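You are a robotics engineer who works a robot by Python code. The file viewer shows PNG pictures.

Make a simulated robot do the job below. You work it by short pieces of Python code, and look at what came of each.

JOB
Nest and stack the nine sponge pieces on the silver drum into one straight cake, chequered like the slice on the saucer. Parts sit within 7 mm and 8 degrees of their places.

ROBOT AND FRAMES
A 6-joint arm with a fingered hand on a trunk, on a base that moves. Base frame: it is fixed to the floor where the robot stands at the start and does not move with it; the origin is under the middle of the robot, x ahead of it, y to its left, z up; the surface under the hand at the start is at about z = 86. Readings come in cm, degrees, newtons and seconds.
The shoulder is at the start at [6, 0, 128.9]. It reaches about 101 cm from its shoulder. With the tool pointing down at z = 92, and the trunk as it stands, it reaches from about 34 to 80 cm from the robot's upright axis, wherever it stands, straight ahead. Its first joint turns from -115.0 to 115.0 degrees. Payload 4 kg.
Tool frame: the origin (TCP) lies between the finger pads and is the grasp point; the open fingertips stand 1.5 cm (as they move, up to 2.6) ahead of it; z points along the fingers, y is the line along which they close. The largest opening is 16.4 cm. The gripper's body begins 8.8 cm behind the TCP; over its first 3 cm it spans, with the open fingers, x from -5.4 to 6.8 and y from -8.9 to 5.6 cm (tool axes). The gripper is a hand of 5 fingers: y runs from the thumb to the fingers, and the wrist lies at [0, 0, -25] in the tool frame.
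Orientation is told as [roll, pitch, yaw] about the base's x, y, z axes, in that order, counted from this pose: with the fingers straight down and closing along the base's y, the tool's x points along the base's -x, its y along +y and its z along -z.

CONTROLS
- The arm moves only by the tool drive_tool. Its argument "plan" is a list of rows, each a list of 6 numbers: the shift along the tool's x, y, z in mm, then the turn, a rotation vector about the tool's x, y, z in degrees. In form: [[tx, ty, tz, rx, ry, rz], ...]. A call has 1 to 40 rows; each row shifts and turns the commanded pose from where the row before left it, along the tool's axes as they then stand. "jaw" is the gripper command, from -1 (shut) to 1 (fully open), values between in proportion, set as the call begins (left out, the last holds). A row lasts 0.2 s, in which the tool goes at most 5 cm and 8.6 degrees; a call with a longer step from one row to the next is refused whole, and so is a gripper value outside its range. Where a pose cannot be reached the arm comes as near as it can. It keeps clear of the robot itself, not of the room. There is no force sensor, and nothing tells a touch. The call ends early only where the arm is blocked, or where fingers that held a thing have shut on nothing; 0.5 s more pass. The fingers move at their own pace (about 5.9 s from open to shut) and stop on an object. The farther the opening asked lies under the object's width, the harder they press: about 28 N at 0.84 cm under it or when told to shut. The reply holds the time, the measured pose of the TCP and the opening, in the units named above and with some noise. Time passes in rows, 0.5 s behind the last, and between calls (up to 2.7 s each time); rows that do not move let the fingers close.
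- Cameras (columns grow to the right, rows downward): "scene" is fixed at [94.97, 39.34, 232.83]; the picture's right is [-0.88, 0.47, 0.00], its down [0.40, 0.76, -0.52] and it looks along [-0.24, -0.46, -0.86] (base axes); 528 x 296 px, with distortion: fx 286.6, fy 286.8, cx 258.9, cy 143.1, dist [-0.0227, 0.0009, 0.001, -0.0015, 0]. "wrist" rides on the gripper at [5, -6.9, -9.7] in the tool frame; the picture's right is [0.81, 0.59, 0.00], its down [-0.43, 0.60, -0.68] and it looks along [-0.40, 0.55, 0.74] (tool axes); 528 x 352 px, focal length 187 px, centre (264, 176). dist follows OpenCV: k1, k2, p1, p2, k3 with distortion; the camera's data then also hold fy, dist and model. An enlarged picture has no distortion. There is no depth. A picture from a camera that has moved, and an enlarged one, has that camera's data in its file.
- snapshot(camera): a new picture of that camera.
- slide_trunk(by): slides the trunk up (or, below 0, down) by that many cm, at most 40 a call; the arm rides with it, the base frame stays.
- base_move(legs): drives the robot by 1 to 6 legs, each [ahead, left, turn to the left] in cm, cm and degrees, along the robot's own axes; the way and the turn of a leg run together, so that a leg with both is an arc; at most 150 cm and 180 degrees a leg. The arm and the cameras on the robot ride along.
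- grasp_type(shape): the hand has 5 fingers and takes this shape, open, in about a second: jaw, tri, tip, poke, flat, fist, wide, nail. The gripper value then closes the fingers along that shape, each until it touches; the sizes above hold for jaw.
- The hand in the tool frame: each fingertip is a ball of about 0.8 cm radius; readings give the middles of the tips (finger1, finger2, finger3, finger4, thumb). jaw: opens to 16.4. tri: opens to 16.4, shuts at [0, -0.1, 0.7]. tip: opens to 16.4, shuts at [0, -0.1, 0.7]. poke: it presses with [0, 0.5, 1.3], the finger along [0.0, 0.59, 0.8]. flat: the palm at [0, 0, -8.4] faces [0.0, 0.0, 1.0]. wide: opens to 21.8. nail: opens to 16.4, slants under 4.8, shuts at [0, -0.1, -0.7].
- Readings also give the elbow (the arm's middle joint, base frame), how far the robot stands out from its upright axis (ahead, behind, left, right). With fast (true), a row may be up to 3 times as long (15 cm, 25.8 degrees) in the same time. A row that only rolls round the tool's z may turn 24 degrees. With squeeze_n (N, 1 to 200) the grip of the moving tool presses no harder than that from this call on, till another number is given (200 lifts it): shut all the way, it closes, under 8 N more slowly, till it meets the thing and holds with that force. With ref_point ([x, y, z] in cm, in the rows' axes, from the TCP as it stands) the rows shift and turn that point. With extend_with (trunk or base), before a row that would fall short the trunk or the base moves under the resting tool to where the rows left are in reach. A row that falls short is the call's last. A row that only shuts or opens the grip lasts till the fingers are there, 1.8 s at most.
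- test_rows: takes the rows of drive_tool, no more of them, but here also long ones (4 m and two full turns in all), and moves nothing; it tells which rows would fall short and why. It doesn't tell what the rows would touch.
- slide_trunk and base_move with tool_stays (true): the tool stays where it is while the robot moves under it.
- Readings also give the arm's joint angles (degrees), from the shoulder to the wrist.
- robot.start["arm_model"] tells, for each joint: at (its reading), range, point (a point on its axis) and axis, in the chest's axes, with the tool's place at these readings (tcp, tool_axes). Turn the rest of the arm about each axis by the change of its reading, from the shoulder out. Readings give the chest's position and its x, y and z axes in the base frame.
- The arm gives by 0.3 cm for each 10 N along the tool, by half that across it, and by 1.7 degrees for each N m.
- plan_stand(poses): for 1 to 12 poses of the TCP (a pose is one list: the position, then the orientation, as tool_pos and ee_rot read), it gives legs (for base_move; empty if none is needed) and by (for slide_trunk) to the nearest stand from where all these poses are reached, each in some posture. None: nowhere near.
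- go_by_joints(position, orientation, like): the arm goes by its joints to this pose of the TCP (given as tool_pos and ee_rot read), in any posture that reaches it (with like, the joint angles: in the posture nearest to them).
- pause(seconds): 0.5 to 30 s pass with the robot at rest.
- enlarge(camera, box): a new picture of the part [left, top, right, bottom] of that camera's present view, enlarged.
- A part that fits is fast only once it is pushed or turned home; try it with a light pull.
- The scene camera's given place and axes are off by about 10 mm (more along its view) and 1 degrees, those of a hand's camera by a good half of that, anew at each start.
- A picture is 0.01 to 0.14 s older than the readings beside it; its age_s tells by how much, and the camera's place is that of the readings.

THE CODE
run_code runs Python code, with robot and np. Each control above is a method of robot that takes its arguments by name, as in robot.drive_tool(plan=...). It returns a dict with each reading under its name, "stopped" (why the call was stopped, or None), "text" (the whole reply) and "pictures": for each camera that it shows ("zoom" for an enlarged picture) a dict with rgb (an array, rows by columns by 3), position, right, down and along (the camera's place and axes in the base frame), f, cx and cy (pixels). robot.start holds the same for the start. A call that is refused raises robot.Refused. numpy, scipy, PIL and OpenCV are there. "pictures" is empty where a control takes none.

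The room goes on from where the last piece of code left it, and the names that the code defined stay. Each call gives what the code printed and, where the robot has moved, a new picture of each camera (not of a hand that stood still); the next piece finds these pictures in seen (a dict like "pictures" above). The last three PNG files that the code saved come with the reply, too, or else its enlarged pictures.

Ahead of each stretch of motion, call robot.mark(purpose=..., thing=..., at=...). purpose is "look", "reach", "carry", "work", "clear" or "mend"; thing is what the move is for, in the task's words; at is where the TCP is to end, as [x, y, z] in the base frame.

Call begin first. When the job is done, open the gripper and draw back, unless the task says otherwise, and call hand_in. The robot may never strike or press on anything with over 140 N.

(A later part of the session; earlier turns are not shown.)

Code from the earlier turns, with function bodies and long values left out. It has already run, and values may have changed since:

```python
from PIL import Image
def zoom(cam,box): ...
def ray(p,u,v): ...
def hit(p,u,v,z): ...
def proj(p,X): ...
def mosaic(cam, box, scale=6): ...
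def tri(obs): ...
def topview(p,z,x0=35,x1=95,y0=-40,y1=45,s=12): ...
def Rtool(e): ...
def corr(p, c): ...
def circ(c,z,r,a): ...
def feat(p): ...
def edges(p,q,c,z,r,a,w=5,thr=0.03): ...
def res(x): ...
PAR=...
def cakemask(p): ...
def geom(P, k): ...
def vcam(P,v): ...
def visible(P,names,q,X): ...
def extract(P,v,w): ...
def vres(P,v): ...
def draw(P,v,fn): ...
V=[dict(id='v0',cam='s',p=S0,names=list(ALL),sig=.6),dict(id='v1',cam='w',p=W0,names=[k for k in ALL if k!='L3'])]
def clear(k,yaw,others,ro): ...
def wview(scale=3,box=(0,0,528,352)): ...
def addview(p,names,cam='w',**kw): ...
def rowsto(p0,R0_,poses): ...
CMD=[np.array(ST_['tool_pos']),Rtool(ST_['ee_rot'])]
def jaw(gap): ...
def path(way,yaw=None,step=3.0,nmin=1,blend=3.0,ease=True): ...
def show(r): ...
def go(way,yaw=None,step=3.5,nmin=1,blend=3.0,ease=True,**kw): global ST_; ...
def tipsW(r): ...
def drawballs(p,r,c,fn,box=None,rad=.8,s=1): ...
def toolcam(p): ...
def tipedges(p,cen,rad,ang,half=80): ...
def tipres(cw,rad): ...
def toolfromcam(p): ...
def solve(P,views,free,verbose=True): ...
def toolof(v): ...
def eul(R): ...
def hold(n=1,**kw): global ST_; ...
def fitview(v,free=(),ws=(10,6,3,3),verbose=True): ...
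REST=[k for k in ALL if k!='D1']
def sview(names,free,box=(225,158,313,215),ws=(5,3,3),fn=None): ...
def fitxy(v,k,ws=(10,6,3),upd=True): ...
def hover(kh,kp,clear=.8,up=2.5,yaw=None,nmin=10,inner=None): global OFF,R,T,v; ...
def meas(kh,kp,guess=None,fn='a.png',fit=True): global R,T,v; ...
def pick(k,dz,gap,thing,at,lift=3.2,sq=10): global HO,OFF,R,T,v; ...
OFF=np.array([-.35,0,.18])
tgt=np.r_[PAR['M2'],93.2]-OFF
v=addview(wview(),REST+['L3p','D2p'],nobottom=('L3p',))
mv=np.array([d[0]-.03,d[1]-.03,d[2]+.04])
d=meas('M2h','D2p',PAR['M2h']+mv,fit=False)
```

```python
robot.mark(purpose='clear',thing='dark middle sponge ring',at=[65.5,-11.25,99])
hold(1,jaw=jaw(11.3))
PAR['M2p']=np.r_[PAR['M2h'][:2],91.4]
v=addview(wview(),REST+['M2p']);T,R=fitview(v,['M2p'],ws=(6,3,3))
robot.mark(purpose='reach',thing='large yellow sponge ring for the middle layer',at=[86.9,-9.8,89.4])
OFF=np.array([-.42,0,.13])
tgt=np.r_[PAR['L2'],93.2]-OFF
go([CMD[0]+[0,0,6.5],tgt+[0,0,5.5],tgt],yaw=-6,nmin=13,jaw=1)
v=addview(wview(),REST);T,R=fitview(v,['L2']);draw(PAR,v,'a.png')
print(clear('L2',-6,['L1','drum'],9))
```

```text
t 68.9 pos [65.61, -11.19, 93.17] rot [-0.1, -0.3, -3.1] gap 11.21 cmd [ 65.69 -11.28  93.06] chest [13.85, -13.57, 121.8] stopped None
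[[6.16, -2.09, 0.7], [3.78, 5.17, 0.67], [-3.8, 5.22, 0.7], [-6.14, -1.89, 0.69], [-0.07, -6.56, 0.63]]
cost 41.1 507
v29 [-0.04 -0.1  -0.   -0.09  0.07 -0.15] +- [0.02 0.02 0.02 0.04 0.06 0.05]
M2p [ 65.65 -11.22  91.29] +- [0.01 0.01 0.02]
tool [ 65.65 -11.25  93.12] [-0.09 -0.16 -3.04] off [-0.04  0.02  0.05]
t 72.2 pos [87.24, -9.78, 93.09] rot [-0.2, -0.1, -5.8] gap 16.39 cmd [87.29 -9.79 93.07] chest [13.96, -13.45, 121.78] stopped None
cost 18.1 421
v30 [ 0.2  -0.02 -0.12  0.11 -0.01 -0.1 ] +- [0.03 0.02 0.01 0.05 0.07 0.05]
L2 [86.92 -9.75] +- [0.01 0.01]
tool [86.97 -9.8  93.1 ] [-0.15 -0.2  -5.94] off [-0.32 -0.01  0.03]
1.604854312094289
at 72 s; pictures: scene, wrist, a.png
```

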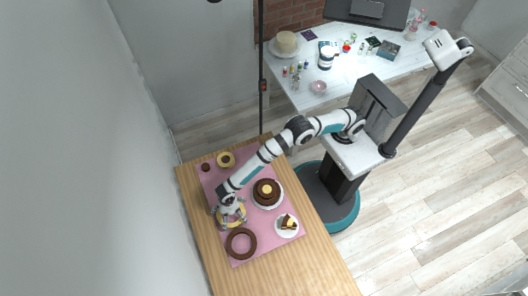

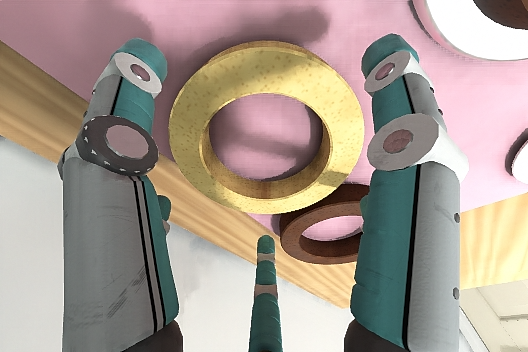

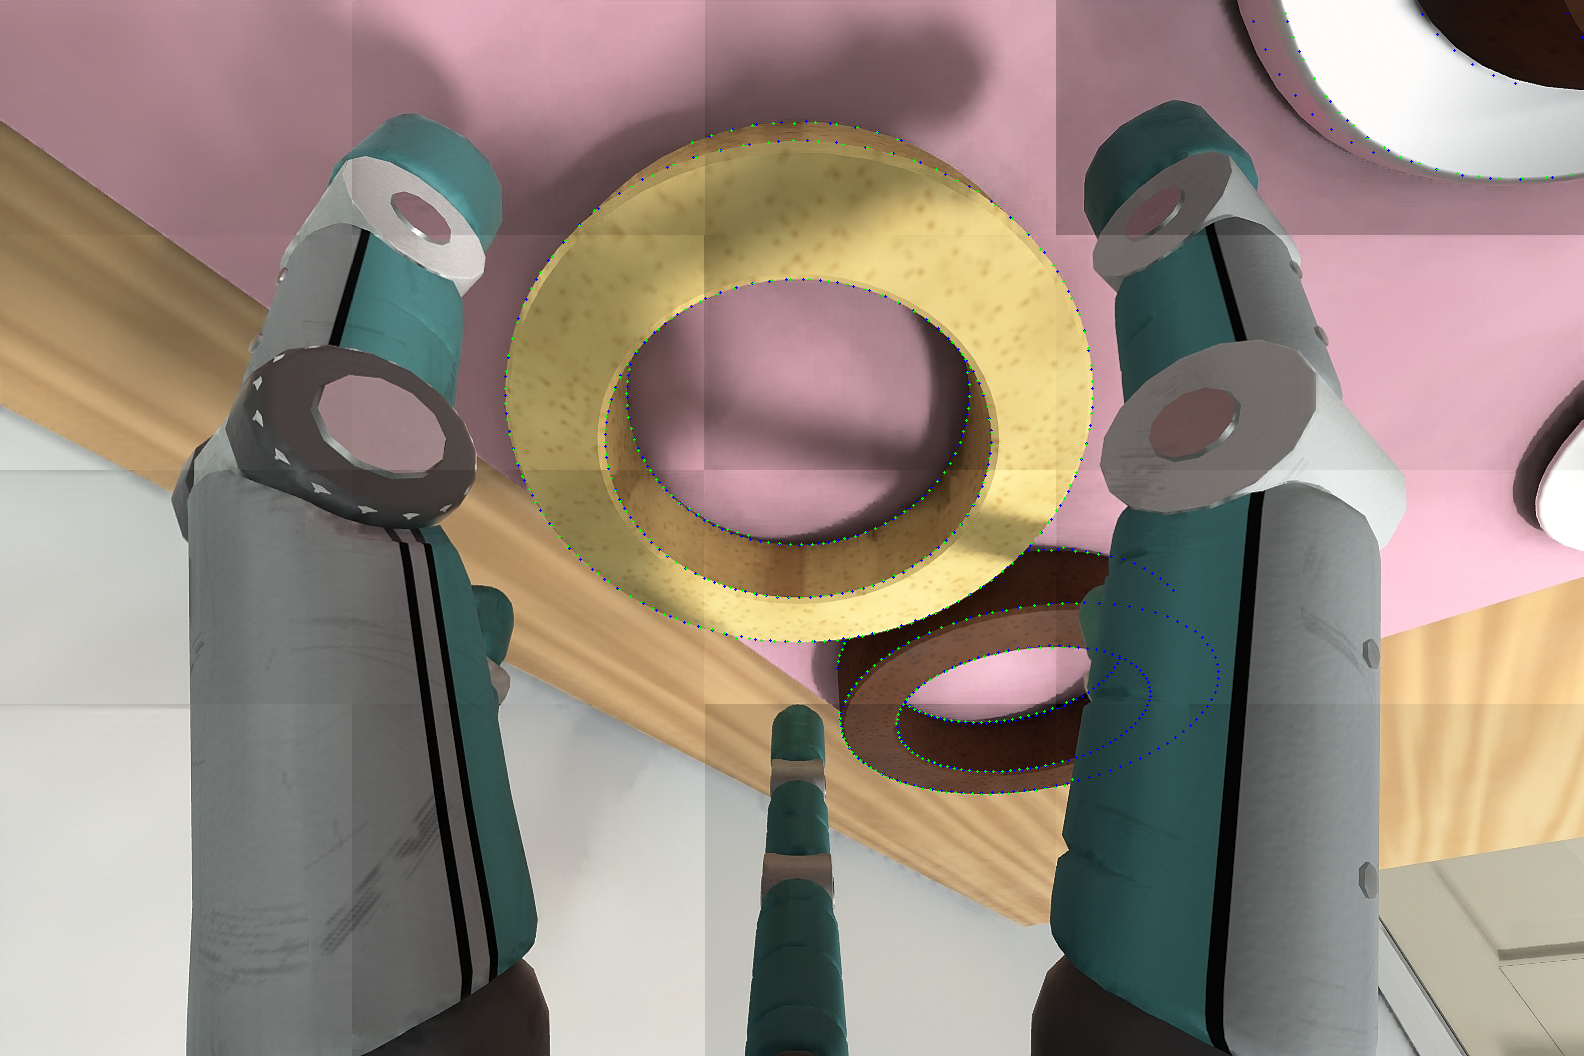

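```python
PAR['M2p']=np.array([65.58,-11.22,91.37])
pick('L2',2.0,(13.8,15),'large yellow sponge ring, round the dark middle ring',[65.55,-11.25,93.45],lift=0)
OFFD=np.array([-.12,-.04,.07])
hover('L2h','M2p',clear=.9,up=2.2,nmin=16,inner=1)
def rel(v,kh,kp):
    Q=dict(PAR);u=dict(v);u['names']=[kh,kp]
    for w_ in(4,3): extract(Q,u,w_);solve(Q,[u],[kh,kp],False)
    print('free fit',Q[kh].round(2),Q[kp].round(2),(Q[kp]-Q[kh]).round(2));return Q[kp]-Q[kh]
d=rel(v,'L2h','M2p')
```

```text
t 73.6 pos [87.27, -9.83, 89.29] rot [-0.2, -0.1, -5.8] gap 16.39 cmd [87.21 -9.8  89.37] chest [13.97, -13.45, 121.78] stopped None
t 75.1 pos [87.27, -9.82, 89.32] rot [-0.3, -0.1, -5.8] gap 14.71 cmd [87.21 -9.8  89.37] chest [13.97, -13.44, 121.78] stopped None
[[7.6, -2.5, 0.71], [4.72, 6.37, 0.69], [-4.61, 6.42, 0.67], [-7.53, -2.51, 0.75], [0.02, -8.03, 0.71]]
tool [87.01 -9.69 89.37] [-0.15 -0.18 -5.88] off [-0.2   0.11  0.01]
held [ 0.    0.06 -2.07] [87.01 -9.62 87.3 ]
t 78.7 pos [65.74, -11.2, 96.7] rot [-0.3, 0.0, -5.8] gap 14.57 cmd [ 65.7  -11.24  96.77] chest [13.87, -13.46, 121.8] stopped None
tool [ 65.59 -11.18  96.76] [-0.21  0.01 -6.01] off [-0.11  0.06 -0.01]
held [ 0.01  0.08 -2.1 ] [ 65.6  -11.1   94.67]
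was [ 65.58 -11.22  91.37]
M2p [ 65.52 -11.23  91.37] n 95 med 0.32 sd [0.006 0.006]
d [-0.08 -0.13 -3.3 ]
free fit [ 65.6  -11.1   94.67] [ 65.53 -11.22  91.35] [-0.07 -0.12 -3.32]
at 79 s; pictures: scene, wrist, a.png
```

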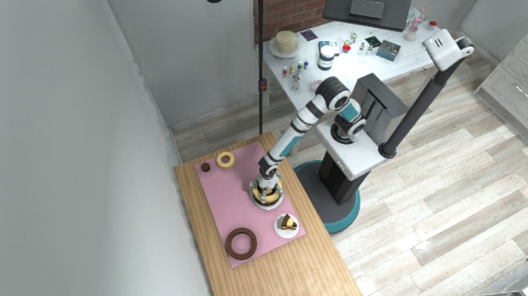

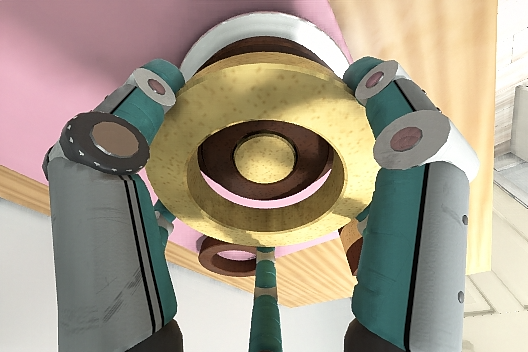

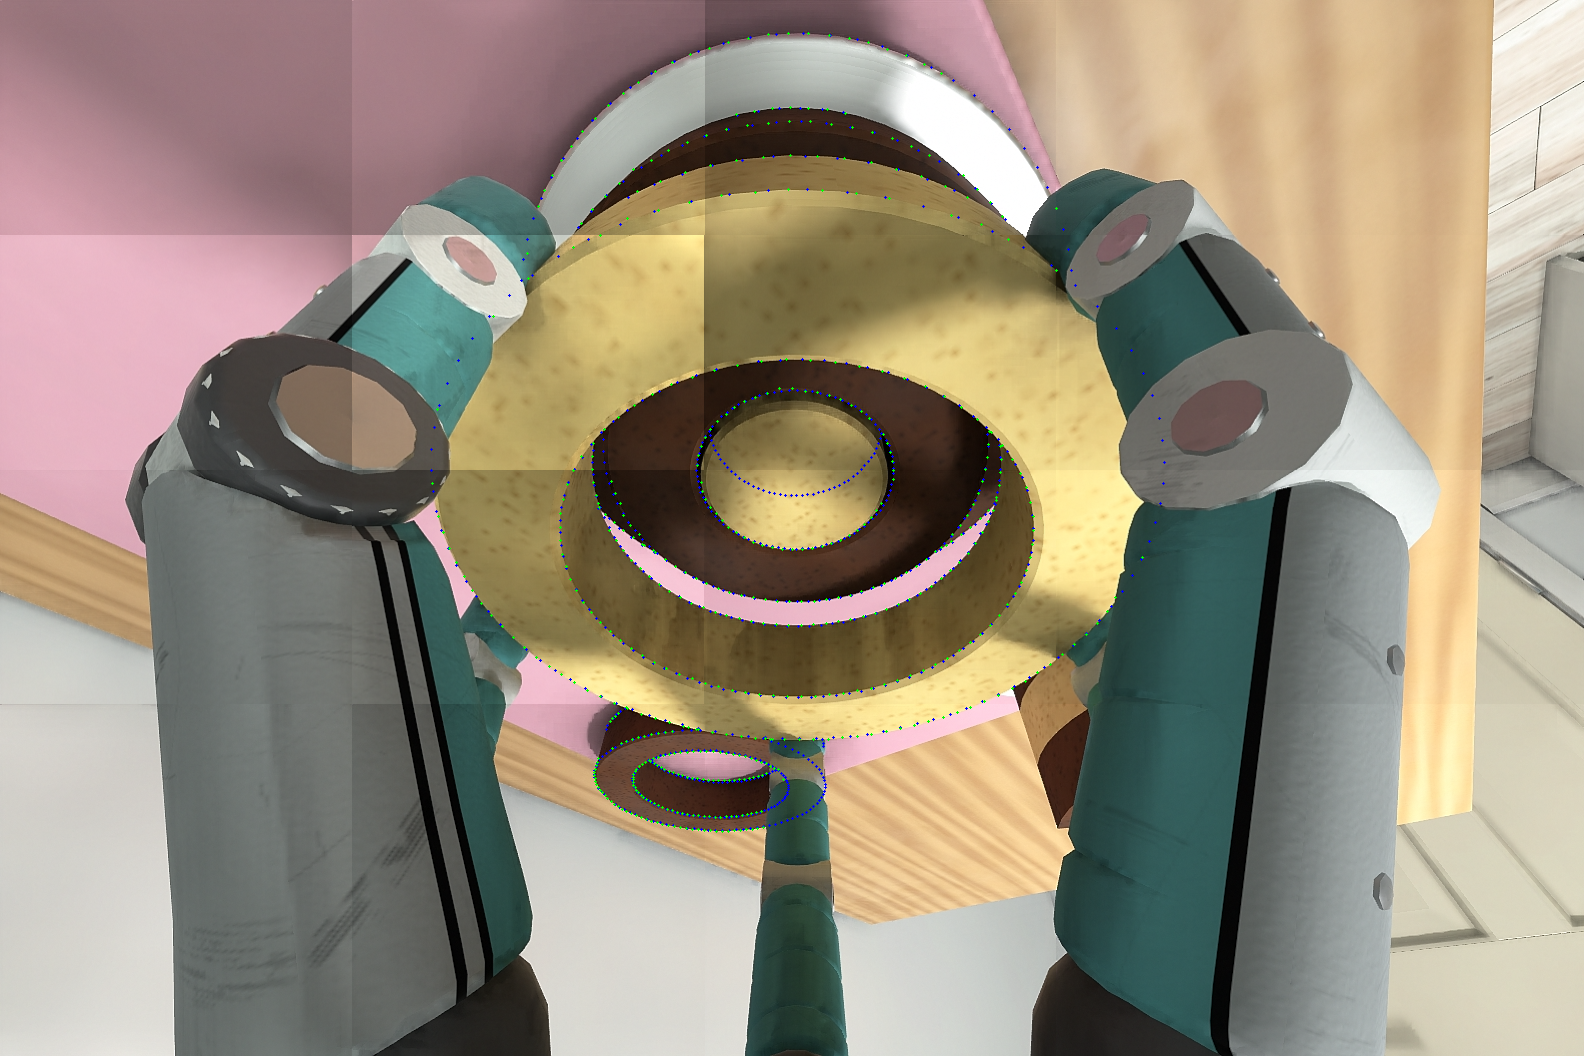

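```python
mv=np.array([d[0],d[1],d[2]+.02])
go([CMD[0]+[d[0],d[1],-.35],CMD[0]+mv],nmin=8,blend=.15)
d=meas('L2h','M2p',PAR['L2h']+mv,fit=False)
```

```text
t 80.6 pos [65.56, -11.33, 93.61] rot [-0.3, 0.0, -5.8] gap 14.57 cmd [ 65.62 -11.36  93.48] chest [13.88, -13.46, 121.8] stopped None
tool [ 65.47 -11.31  93.71] [-0.25  0.   -6.01] off [-0.15  0.05  0.24]
held [ 0.02  0.07 -2.09] [ 65.5  -11.24  91.63]
d [ 0.02  0.   -0.26]
at 81 s; pictures: scene, wrist, a.png
```

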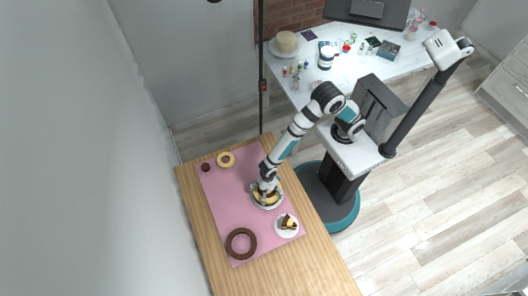

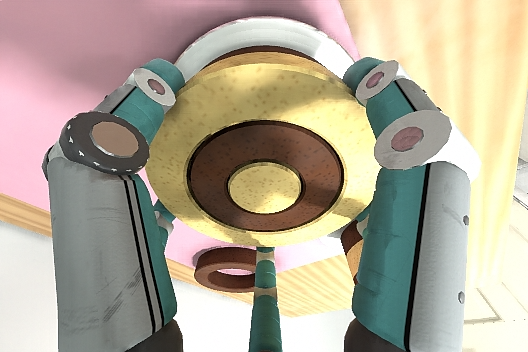

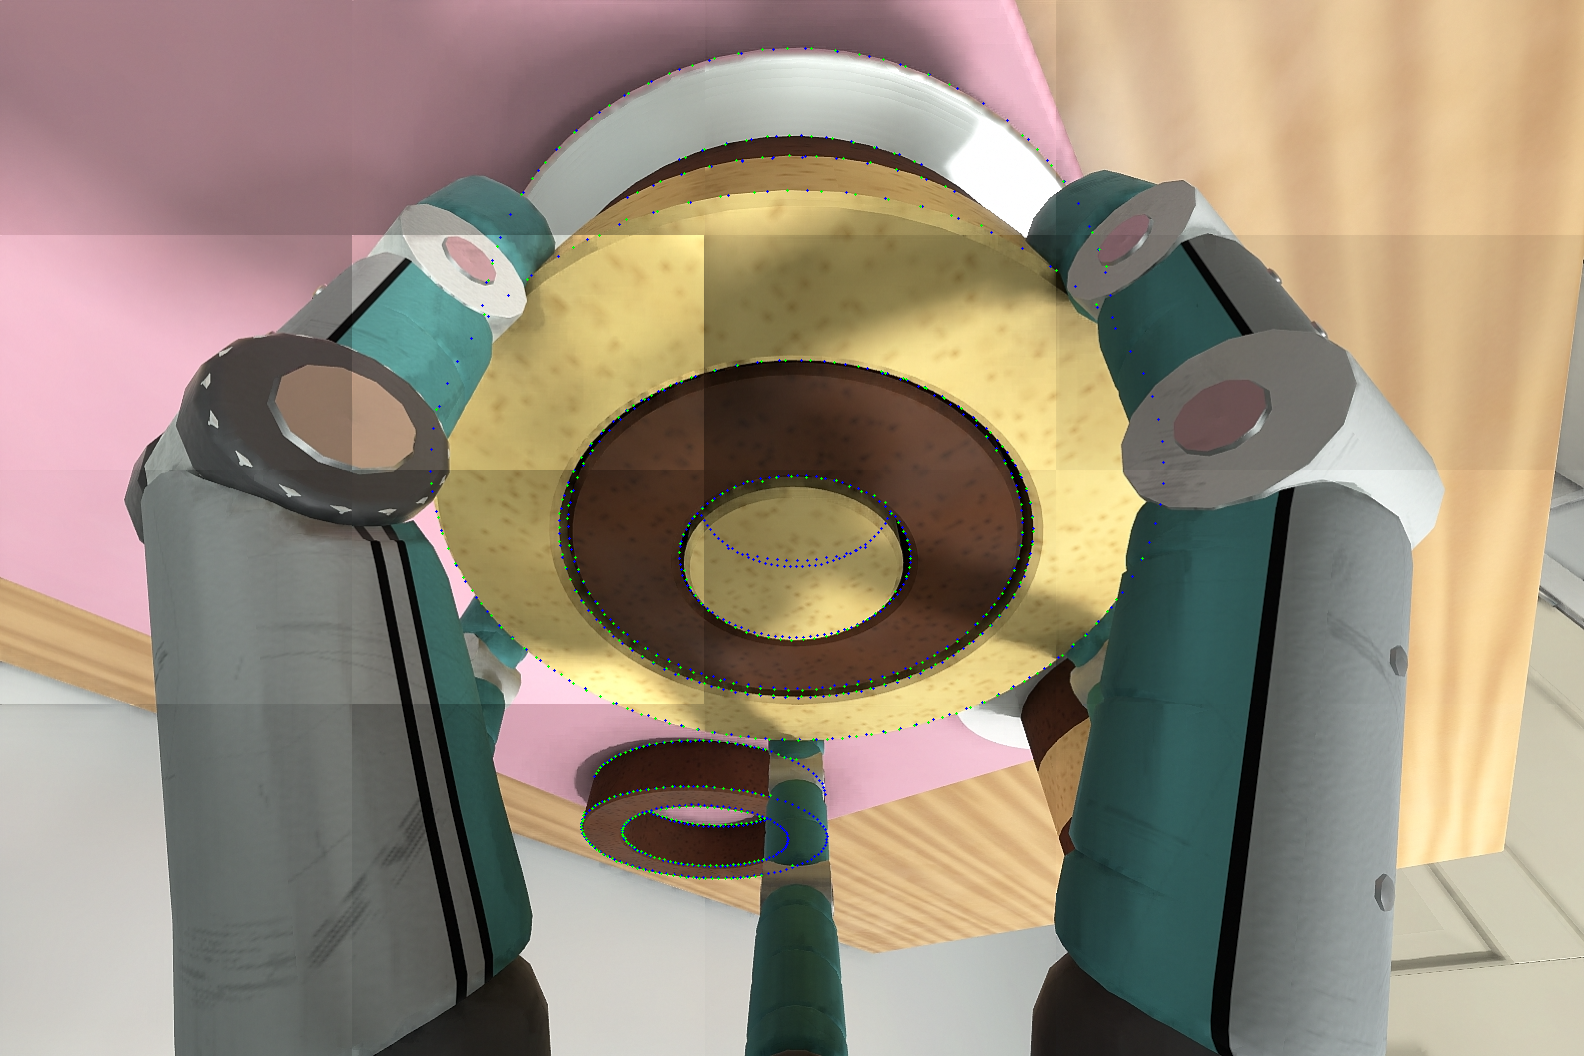

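```python
go([CMD[0]+[0.02,0,-.18]],nmin=1)
robot.mark(purpose='clear',thing='large yellow sponge ring',at=[65.5,-11.3,97.3])
hold(1,jaw=1)
go([CMD[0]+[0,0,4]],nmin=3)
PAR['L2p']=np.array([65.52,-11.24,91.38])
v=addview(wview(),REST+['L2p'],nobottom=('L2p',));T,R=fitview(v,['L2p'],ws=(6,3,3));draw(PAR,v,'b.png');REST.append('L2p')
robot.mark(purpose='reach',thing='dark sponge disc for the top layer',at=[88.4,-40.35,89.2])
OFF=np.array([-.38,0,.13])
tgt=np.r_[PAR['D3'],93.0]-OFF
way=[CMD[0]+[4,-5,1.2],tgt+[-1,1,3.5],tgt]
tr=robot.test_rows(plan=rowsto(CMD[0],CMD[1],path(way,0,3.5,19)))['text'];print(tr)
assert 'every row' in tr
go(way,yaw=0,nmin=19,jaw=jaw(6.4))
v=addview(wview(),REST);T,R=fitview(v,['D3']);draw(PAR,v,'a.png')
Q=sview(['L3p','L2p','drum'],['L2p','drum'],fn='c.png')
```

```text
t 81.3 pos [65.54, -11.17, 93.47] rot [-0.3, 0.0, -5.8] gap 14.57 cmd [ 65.64 -11.36  93.3 ] chest [13.88, -13.46, 121.8] stopped None
t 82.6 pos [65.54, -11.17, 93.5] rot [-0.3, 0.0, -5.8] gap 16.4 cmd [ 65.64 -11.36  93.3 ] chest [13.87, -13.46, 121.8] stopped None
[[8.65, -2.82, 0.67], [5.27, 7.32, 0.69], [-5.27, 7.32, 0.73], [-8.48, -2.71, 0.7], [0.02, -9.05, 0.7]]
t 83.7 pos [65.58, -11.16, 97.37] rot [-0.3, 0.0, -5.8] gap 16.4 cmd [ 65.64 -11.36  97.3 ] chest [13.86, -13.47, 121.8] stopped None
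cost 21.1 463
v34 [ 0.1  -0.08 -0.05  0.04 -0.03  0.13] +- [0.03 0.03 0.02 0.05 0.07 0.06]
L2p [ 65.5  -11.19  91.37] +- [0.01 0.01 0.02]
tool [ 65.42 -11.24  97.32] [-0.18 -0.02 -6.05] off [-0.22  0.12  0.02]
every row is in reach
fingertips at the last pose, as now bent (base frame): [[80.1, -43.0, 92.3], [83.4, -33.0, 92.2], [94.0, -33.0, 92.2], [97.2, -43.0, 92.3], [88.7, -49.3, 92.3]]
t 88.5 pos [88.72, -40.4, 92.87] rot [-0.2, 0.1, -0.1] gap 6.48 cmd [ 88.82 -40.34  92.87] chest [14.02, -13.7, 121.93] stopped None
cost 25.1 237
v35 [ 0.06  0.11  0.05 -0.15  0.18 -0.22] +- [0.02 0.03 0.02 0.08 0.05 0.05]
D3 [ 88.72 -40.3 ] +- [0.02 0.02]
tool [ 88.64 -40.2   92.93] [-0.04 -0.15  0.31] off [-0.18  0.14  0.06]
scene: {'L2p': [65.42, -11.29, 91.37], 'drum': [65.6, -11.17, 88.42, 8.84]}
at 89 s; pictures: scene, wrist, b.png, a.png, c.png
```

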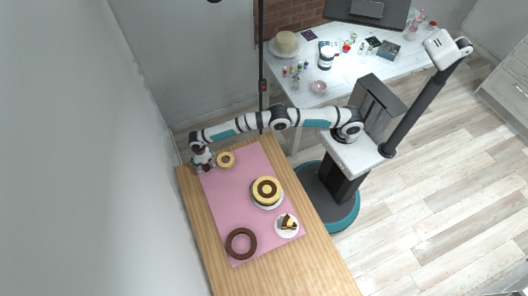

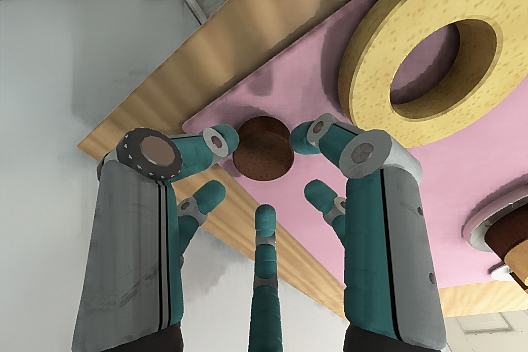

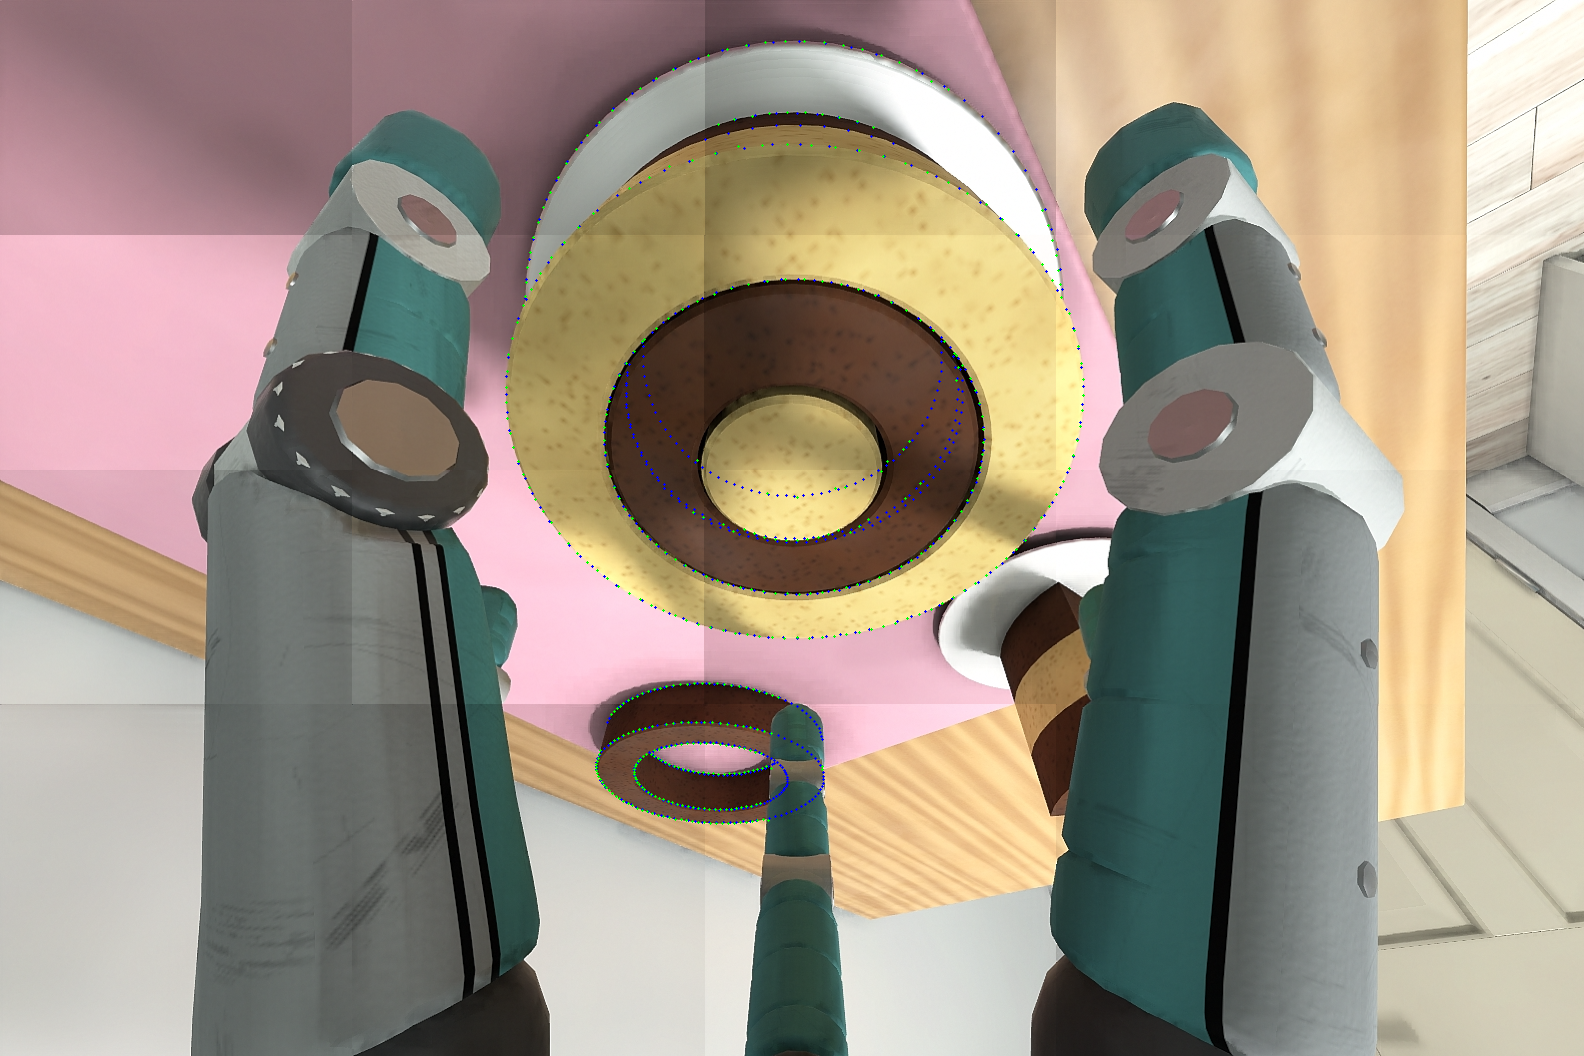

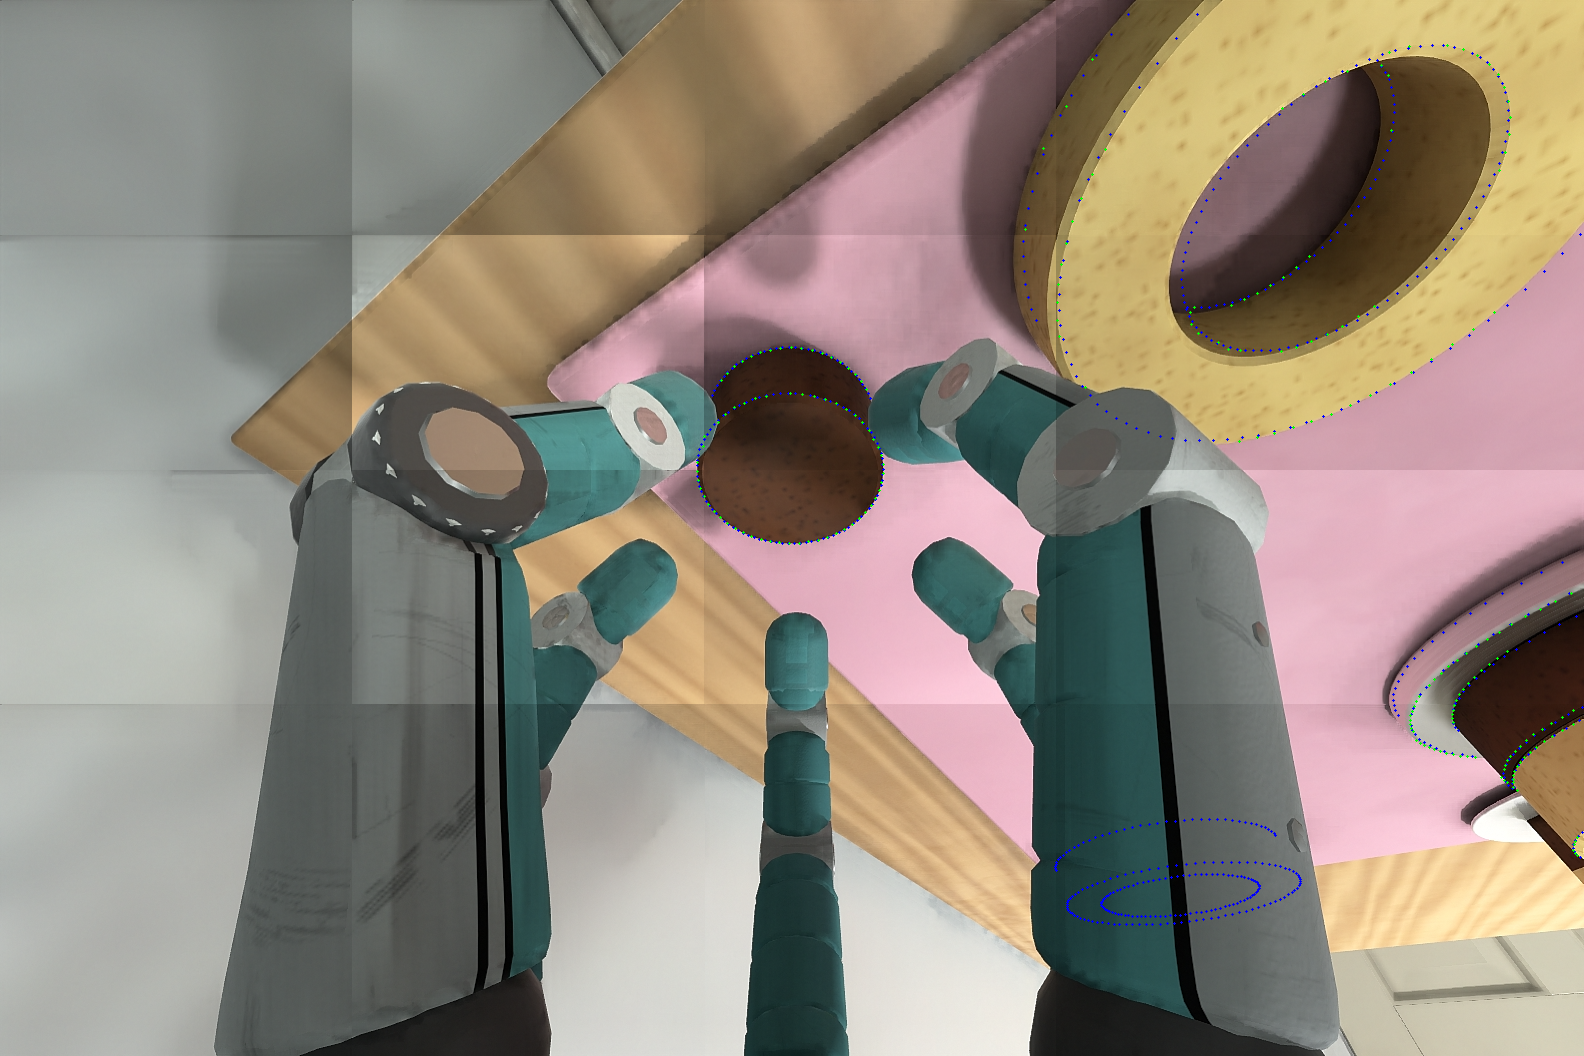

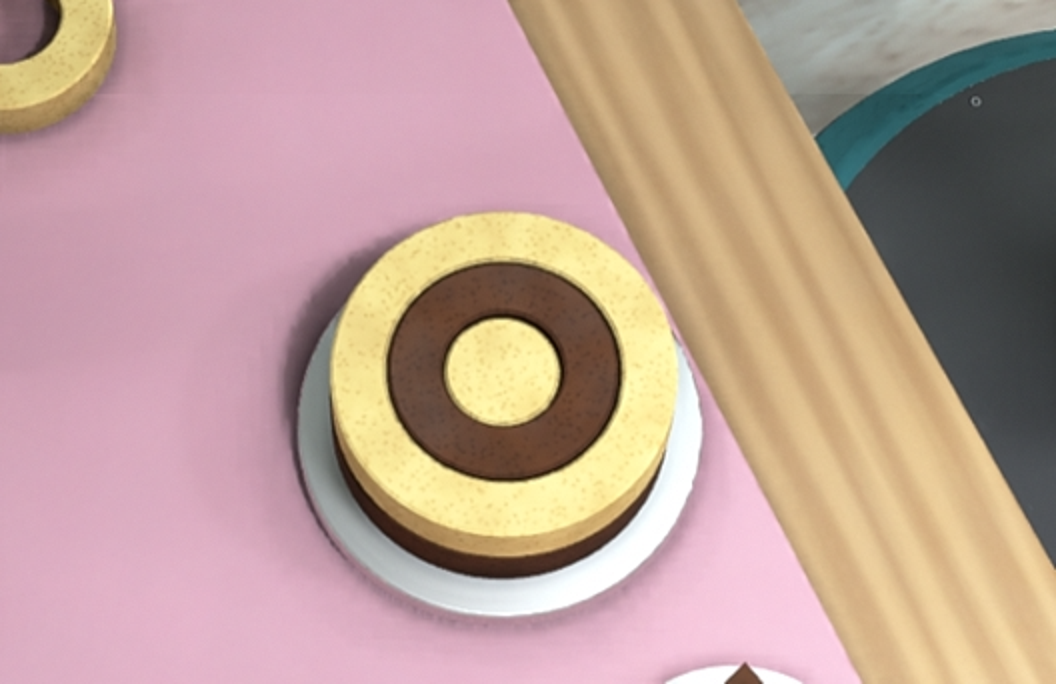

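```python
PAR[v['id']][:]=0;PAR['D3']=np.array([88.44,-40.34]);v['names']=['M3','D3']
T,R=fitview(v,[],ws=(24,16,10,6),verbose=False)
v['names']=list(REST);T,R=fitview(v,['D3'],ws=(4,3));draw(PAR,v,'a.png')
assert np.abs(T[:2]-PAR['D3']).max()<.3
pick('D3',1.8,(4,5),'dark sponge disc, on to the middle of the middle layer',[65.55,-11.2,96])
```

```text
tool [ 88.38 -40.22  92.91] [-0.14 -0.13  0.06] off [-0.44  0.12  0.04]
cost 18.5 300
v35 [ 0.3  -0.01 -0.09 -0.05 -0.13 -0.01] +- [0.01 0.02 0.02 0.06 0.05 0.05]
D3 [ 88.46 -40.36] +- [0.02 0.02]
tool [ 88.39 -40.25  92.93] [-0.17 -0.16 -0.05] off [-0.43  0.09  0.06]
t 89.8 pos [88.77, -40.66, 89.12] rot [-0.2, 0.1, -0.1] gap 6.48 cmd [ 88.86 -40.51  89.13] chest [14.04, -13.71, 121.93] stopped None
t 91.4 pos [88.77, -40.67, 89.15] rot [-0.2, 0.1, -0.1] gap 4.65 cmd [ 88.86 -40.51  89.13] chest [14.03, -13.71, 121.93] stopped None
[[2.91, -0.92, 0.6], [1.7, 2.39, 0.58], [-1.78, 2.35, 0.63], [-2.75, -0.87, 0.63], [0.01, -3.02, 0.58]]
tool [ 88.73 -40.48  89.22] [-0.08  0.04  0.22] off [-0.13  0.03  0.09]
held [-0.06  0.08 -1.77] [ 88.67 -40.4   87.45]
t 92.5 pos [88.81, -40.48, 92.48] rot [-0.2, 0.0, -0.1] gap 4.65 cmd [ 88.86 -40.51  92.33] chest [14.02, -13.7, 121.93] stopped None
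[[2.91, -0.92, 0.6], [1.7, 2.39, 0.58], [-1.78, 2.35, 0.63], [-2.75, -0.87, 0.63], [-0.01, -3.14, 0.67]]
tool [ 88.49 -40.4   92.52] [-0.18 -0.24 -0.01] off [-0.38  0.11  0.2 ]
held [-0.01  0.21 -1.9 ]
at 93 s; pictures: scene, wrist, a.png, b.png
```

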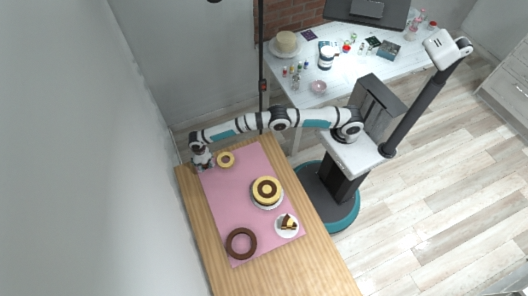

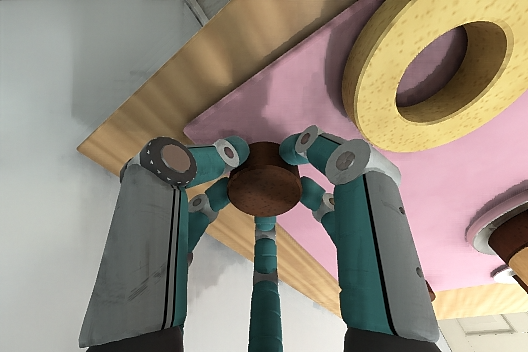

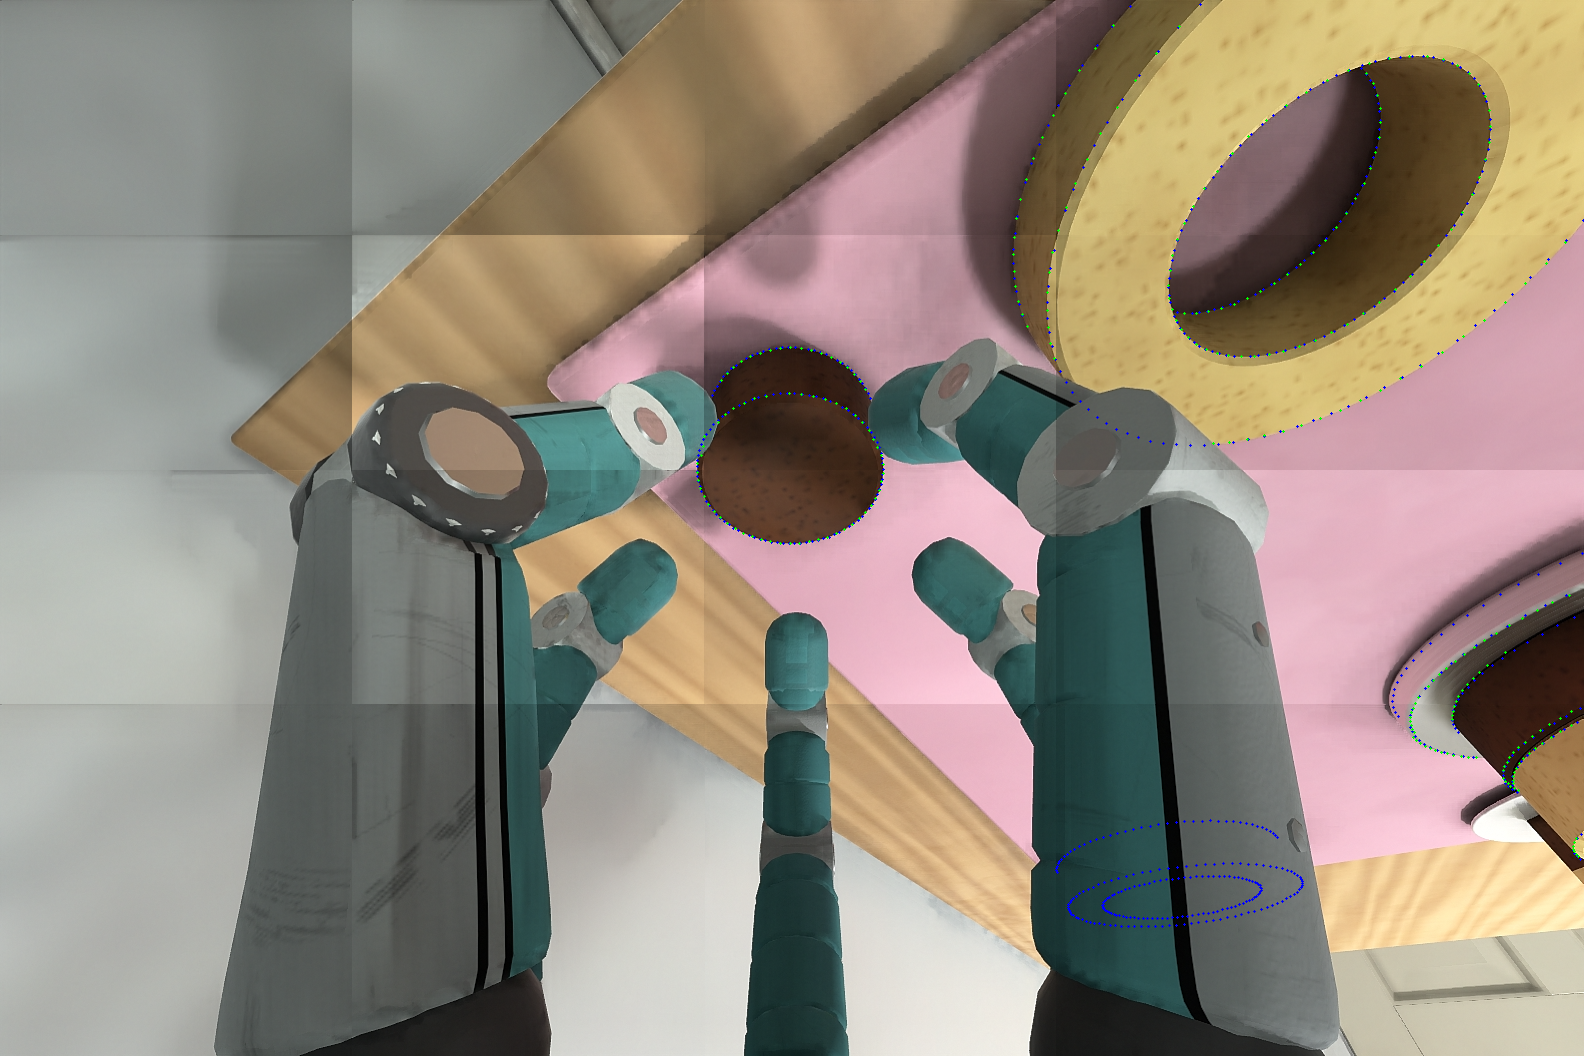

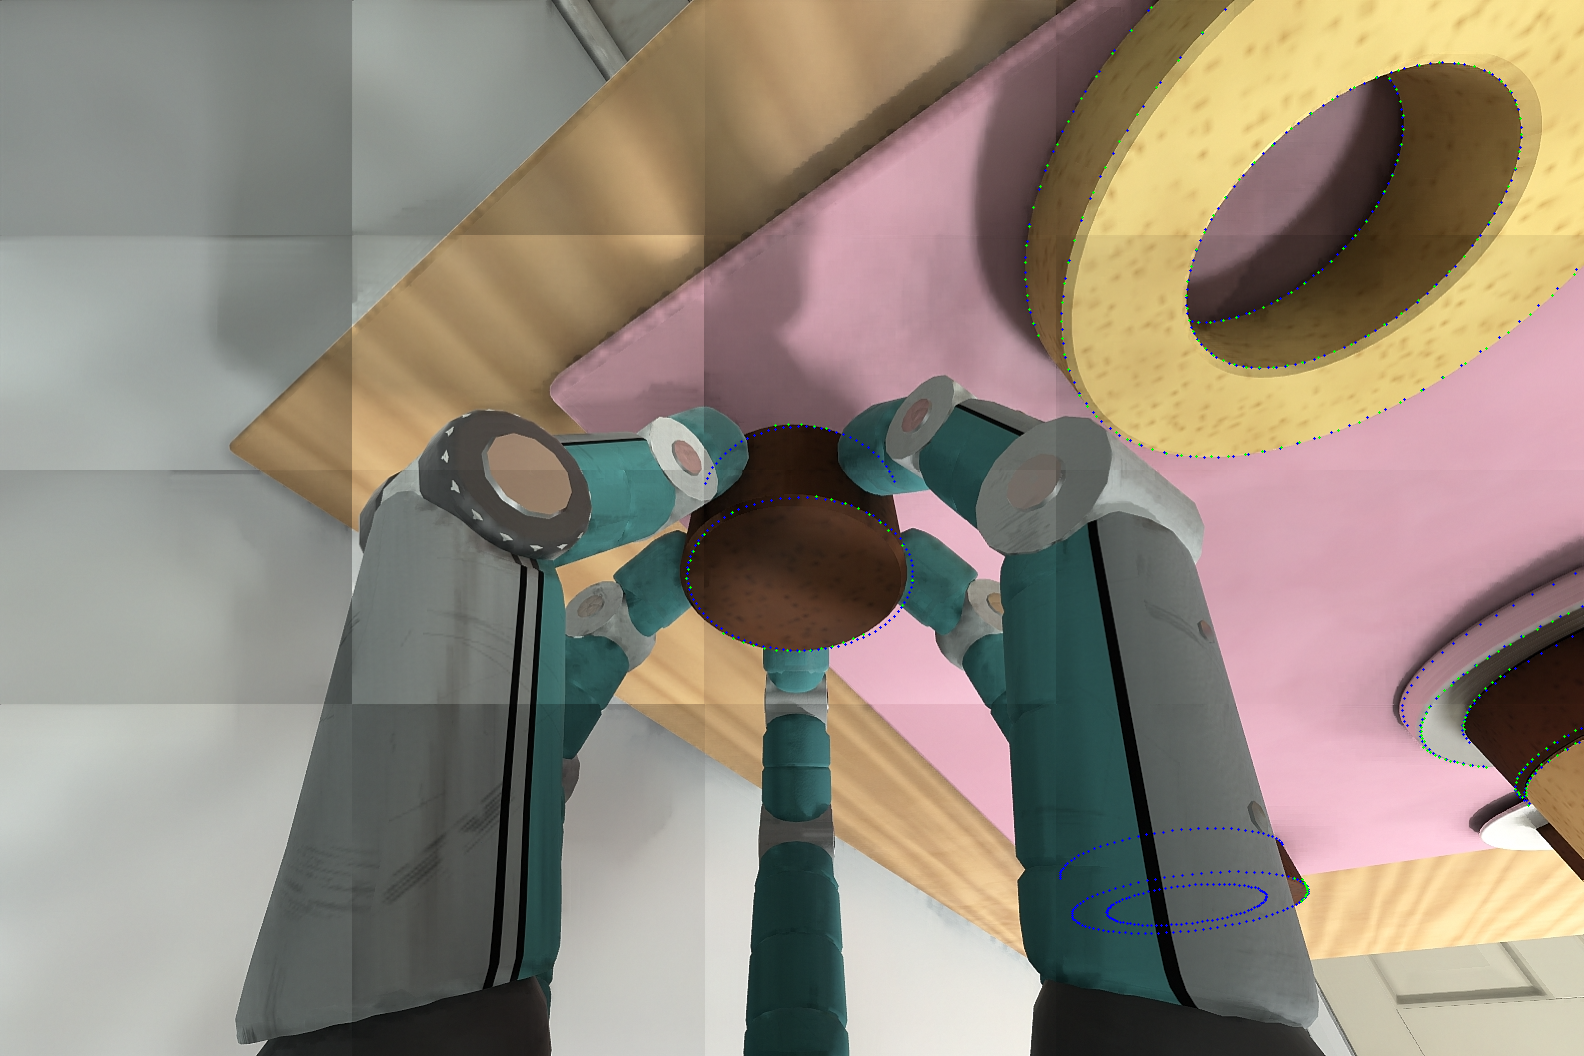

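```python
for u in V[-2:]:
    Tt,_=toolof(u);Q=dict(PAR);Q['D3h']=Tt+[.05,.03,-1.8];w=dict(u);w['names']=['D3h']
    for w_ in(6,4,3): extract(Q,w,w_);solve(Q,[w],['D3h'],False)
    print((Q['D3h']-Tt).round(3),np.median(abs(vres(Q,w))))
HO=Q['D3h']-Tt
Image.fromarray(np.hstack([u['p']['rgb'][370:720,620:970] for u in V[-2:]])).resize((1400,700)).save('a.png')
```

```text
[ 0.036  0.029 -1.835] 0.3982751506729613
[ 0.034  0.025 -1.834] 0.42708018587842844
at 93 s; pictures: a.png
```

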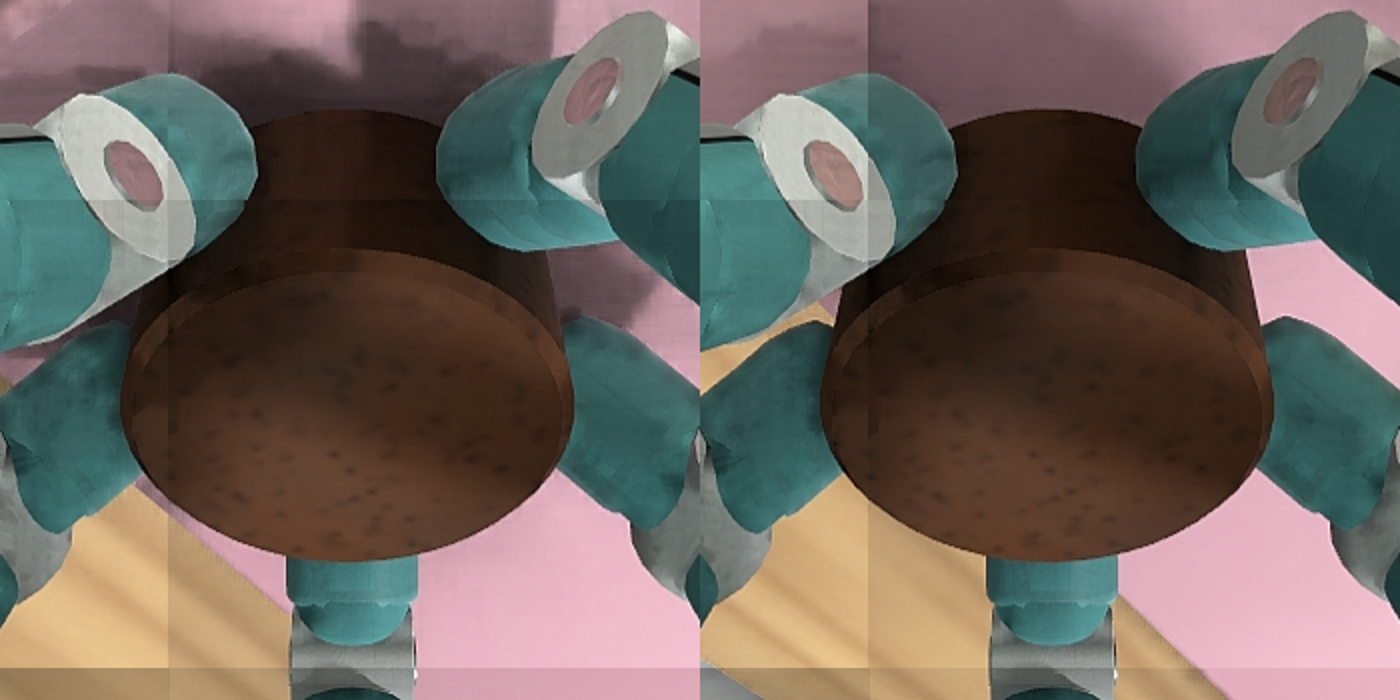

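```python
OFF=np.array([-.17,.0,.08]);C3=np.array([65.55,-11.21,94.18])
tgt=C3-HO-OFF+[0,0,.7]
way=[CMD[0]+[-2.5,3,6],tgt+[0,0,2.5],tgt]
tr=robot.test_rows(plan=rowsto(CMD[0],CMD[1],path(way,None,3.5,18,3.5)))['text'];assert 'every row' in tr,tr
go(way,nmin=18,blend=3.5)
PAR['D3h']=CMD[0]+OFF+HO
v=addview(wview(),REST+['D3h'],nobottom=('L2p',));T,R=fitview(v,['D3h'],ws=(8,5,3,3));print(PAR['D3h']-T,T+HO);draw(PAR,v,'a.png')
```

```text
t 97.2 pos [65.56, -11.09, 96.78] rot [-0.3, 0.1, -0.1] gap 4.62 cmd [ 65.69 -11.23  96.63] chest [13.88, -13.48, 121.85] stopped None
cost 20.0 401
v38 [ 0.03 -0.02 -0.15  0.09 -0.07  0.  ] +- [0.02 0.01 0.01 0.03 0.06 0.06]
D3h [ 65.51 -11.22  94.93] +- [0.02 0.02 0.03]
tool [ 65.48 -11.22  96.77] [-0.22 -0.01 -0.02] off [-0.2   0.02  0.14]
[ 0.03158194 -0.0040141  -1.84274034] [ 65.51695223 -11.19124117  94.93830146]
at 97 s; pictures: scene, wrist, a.png
```

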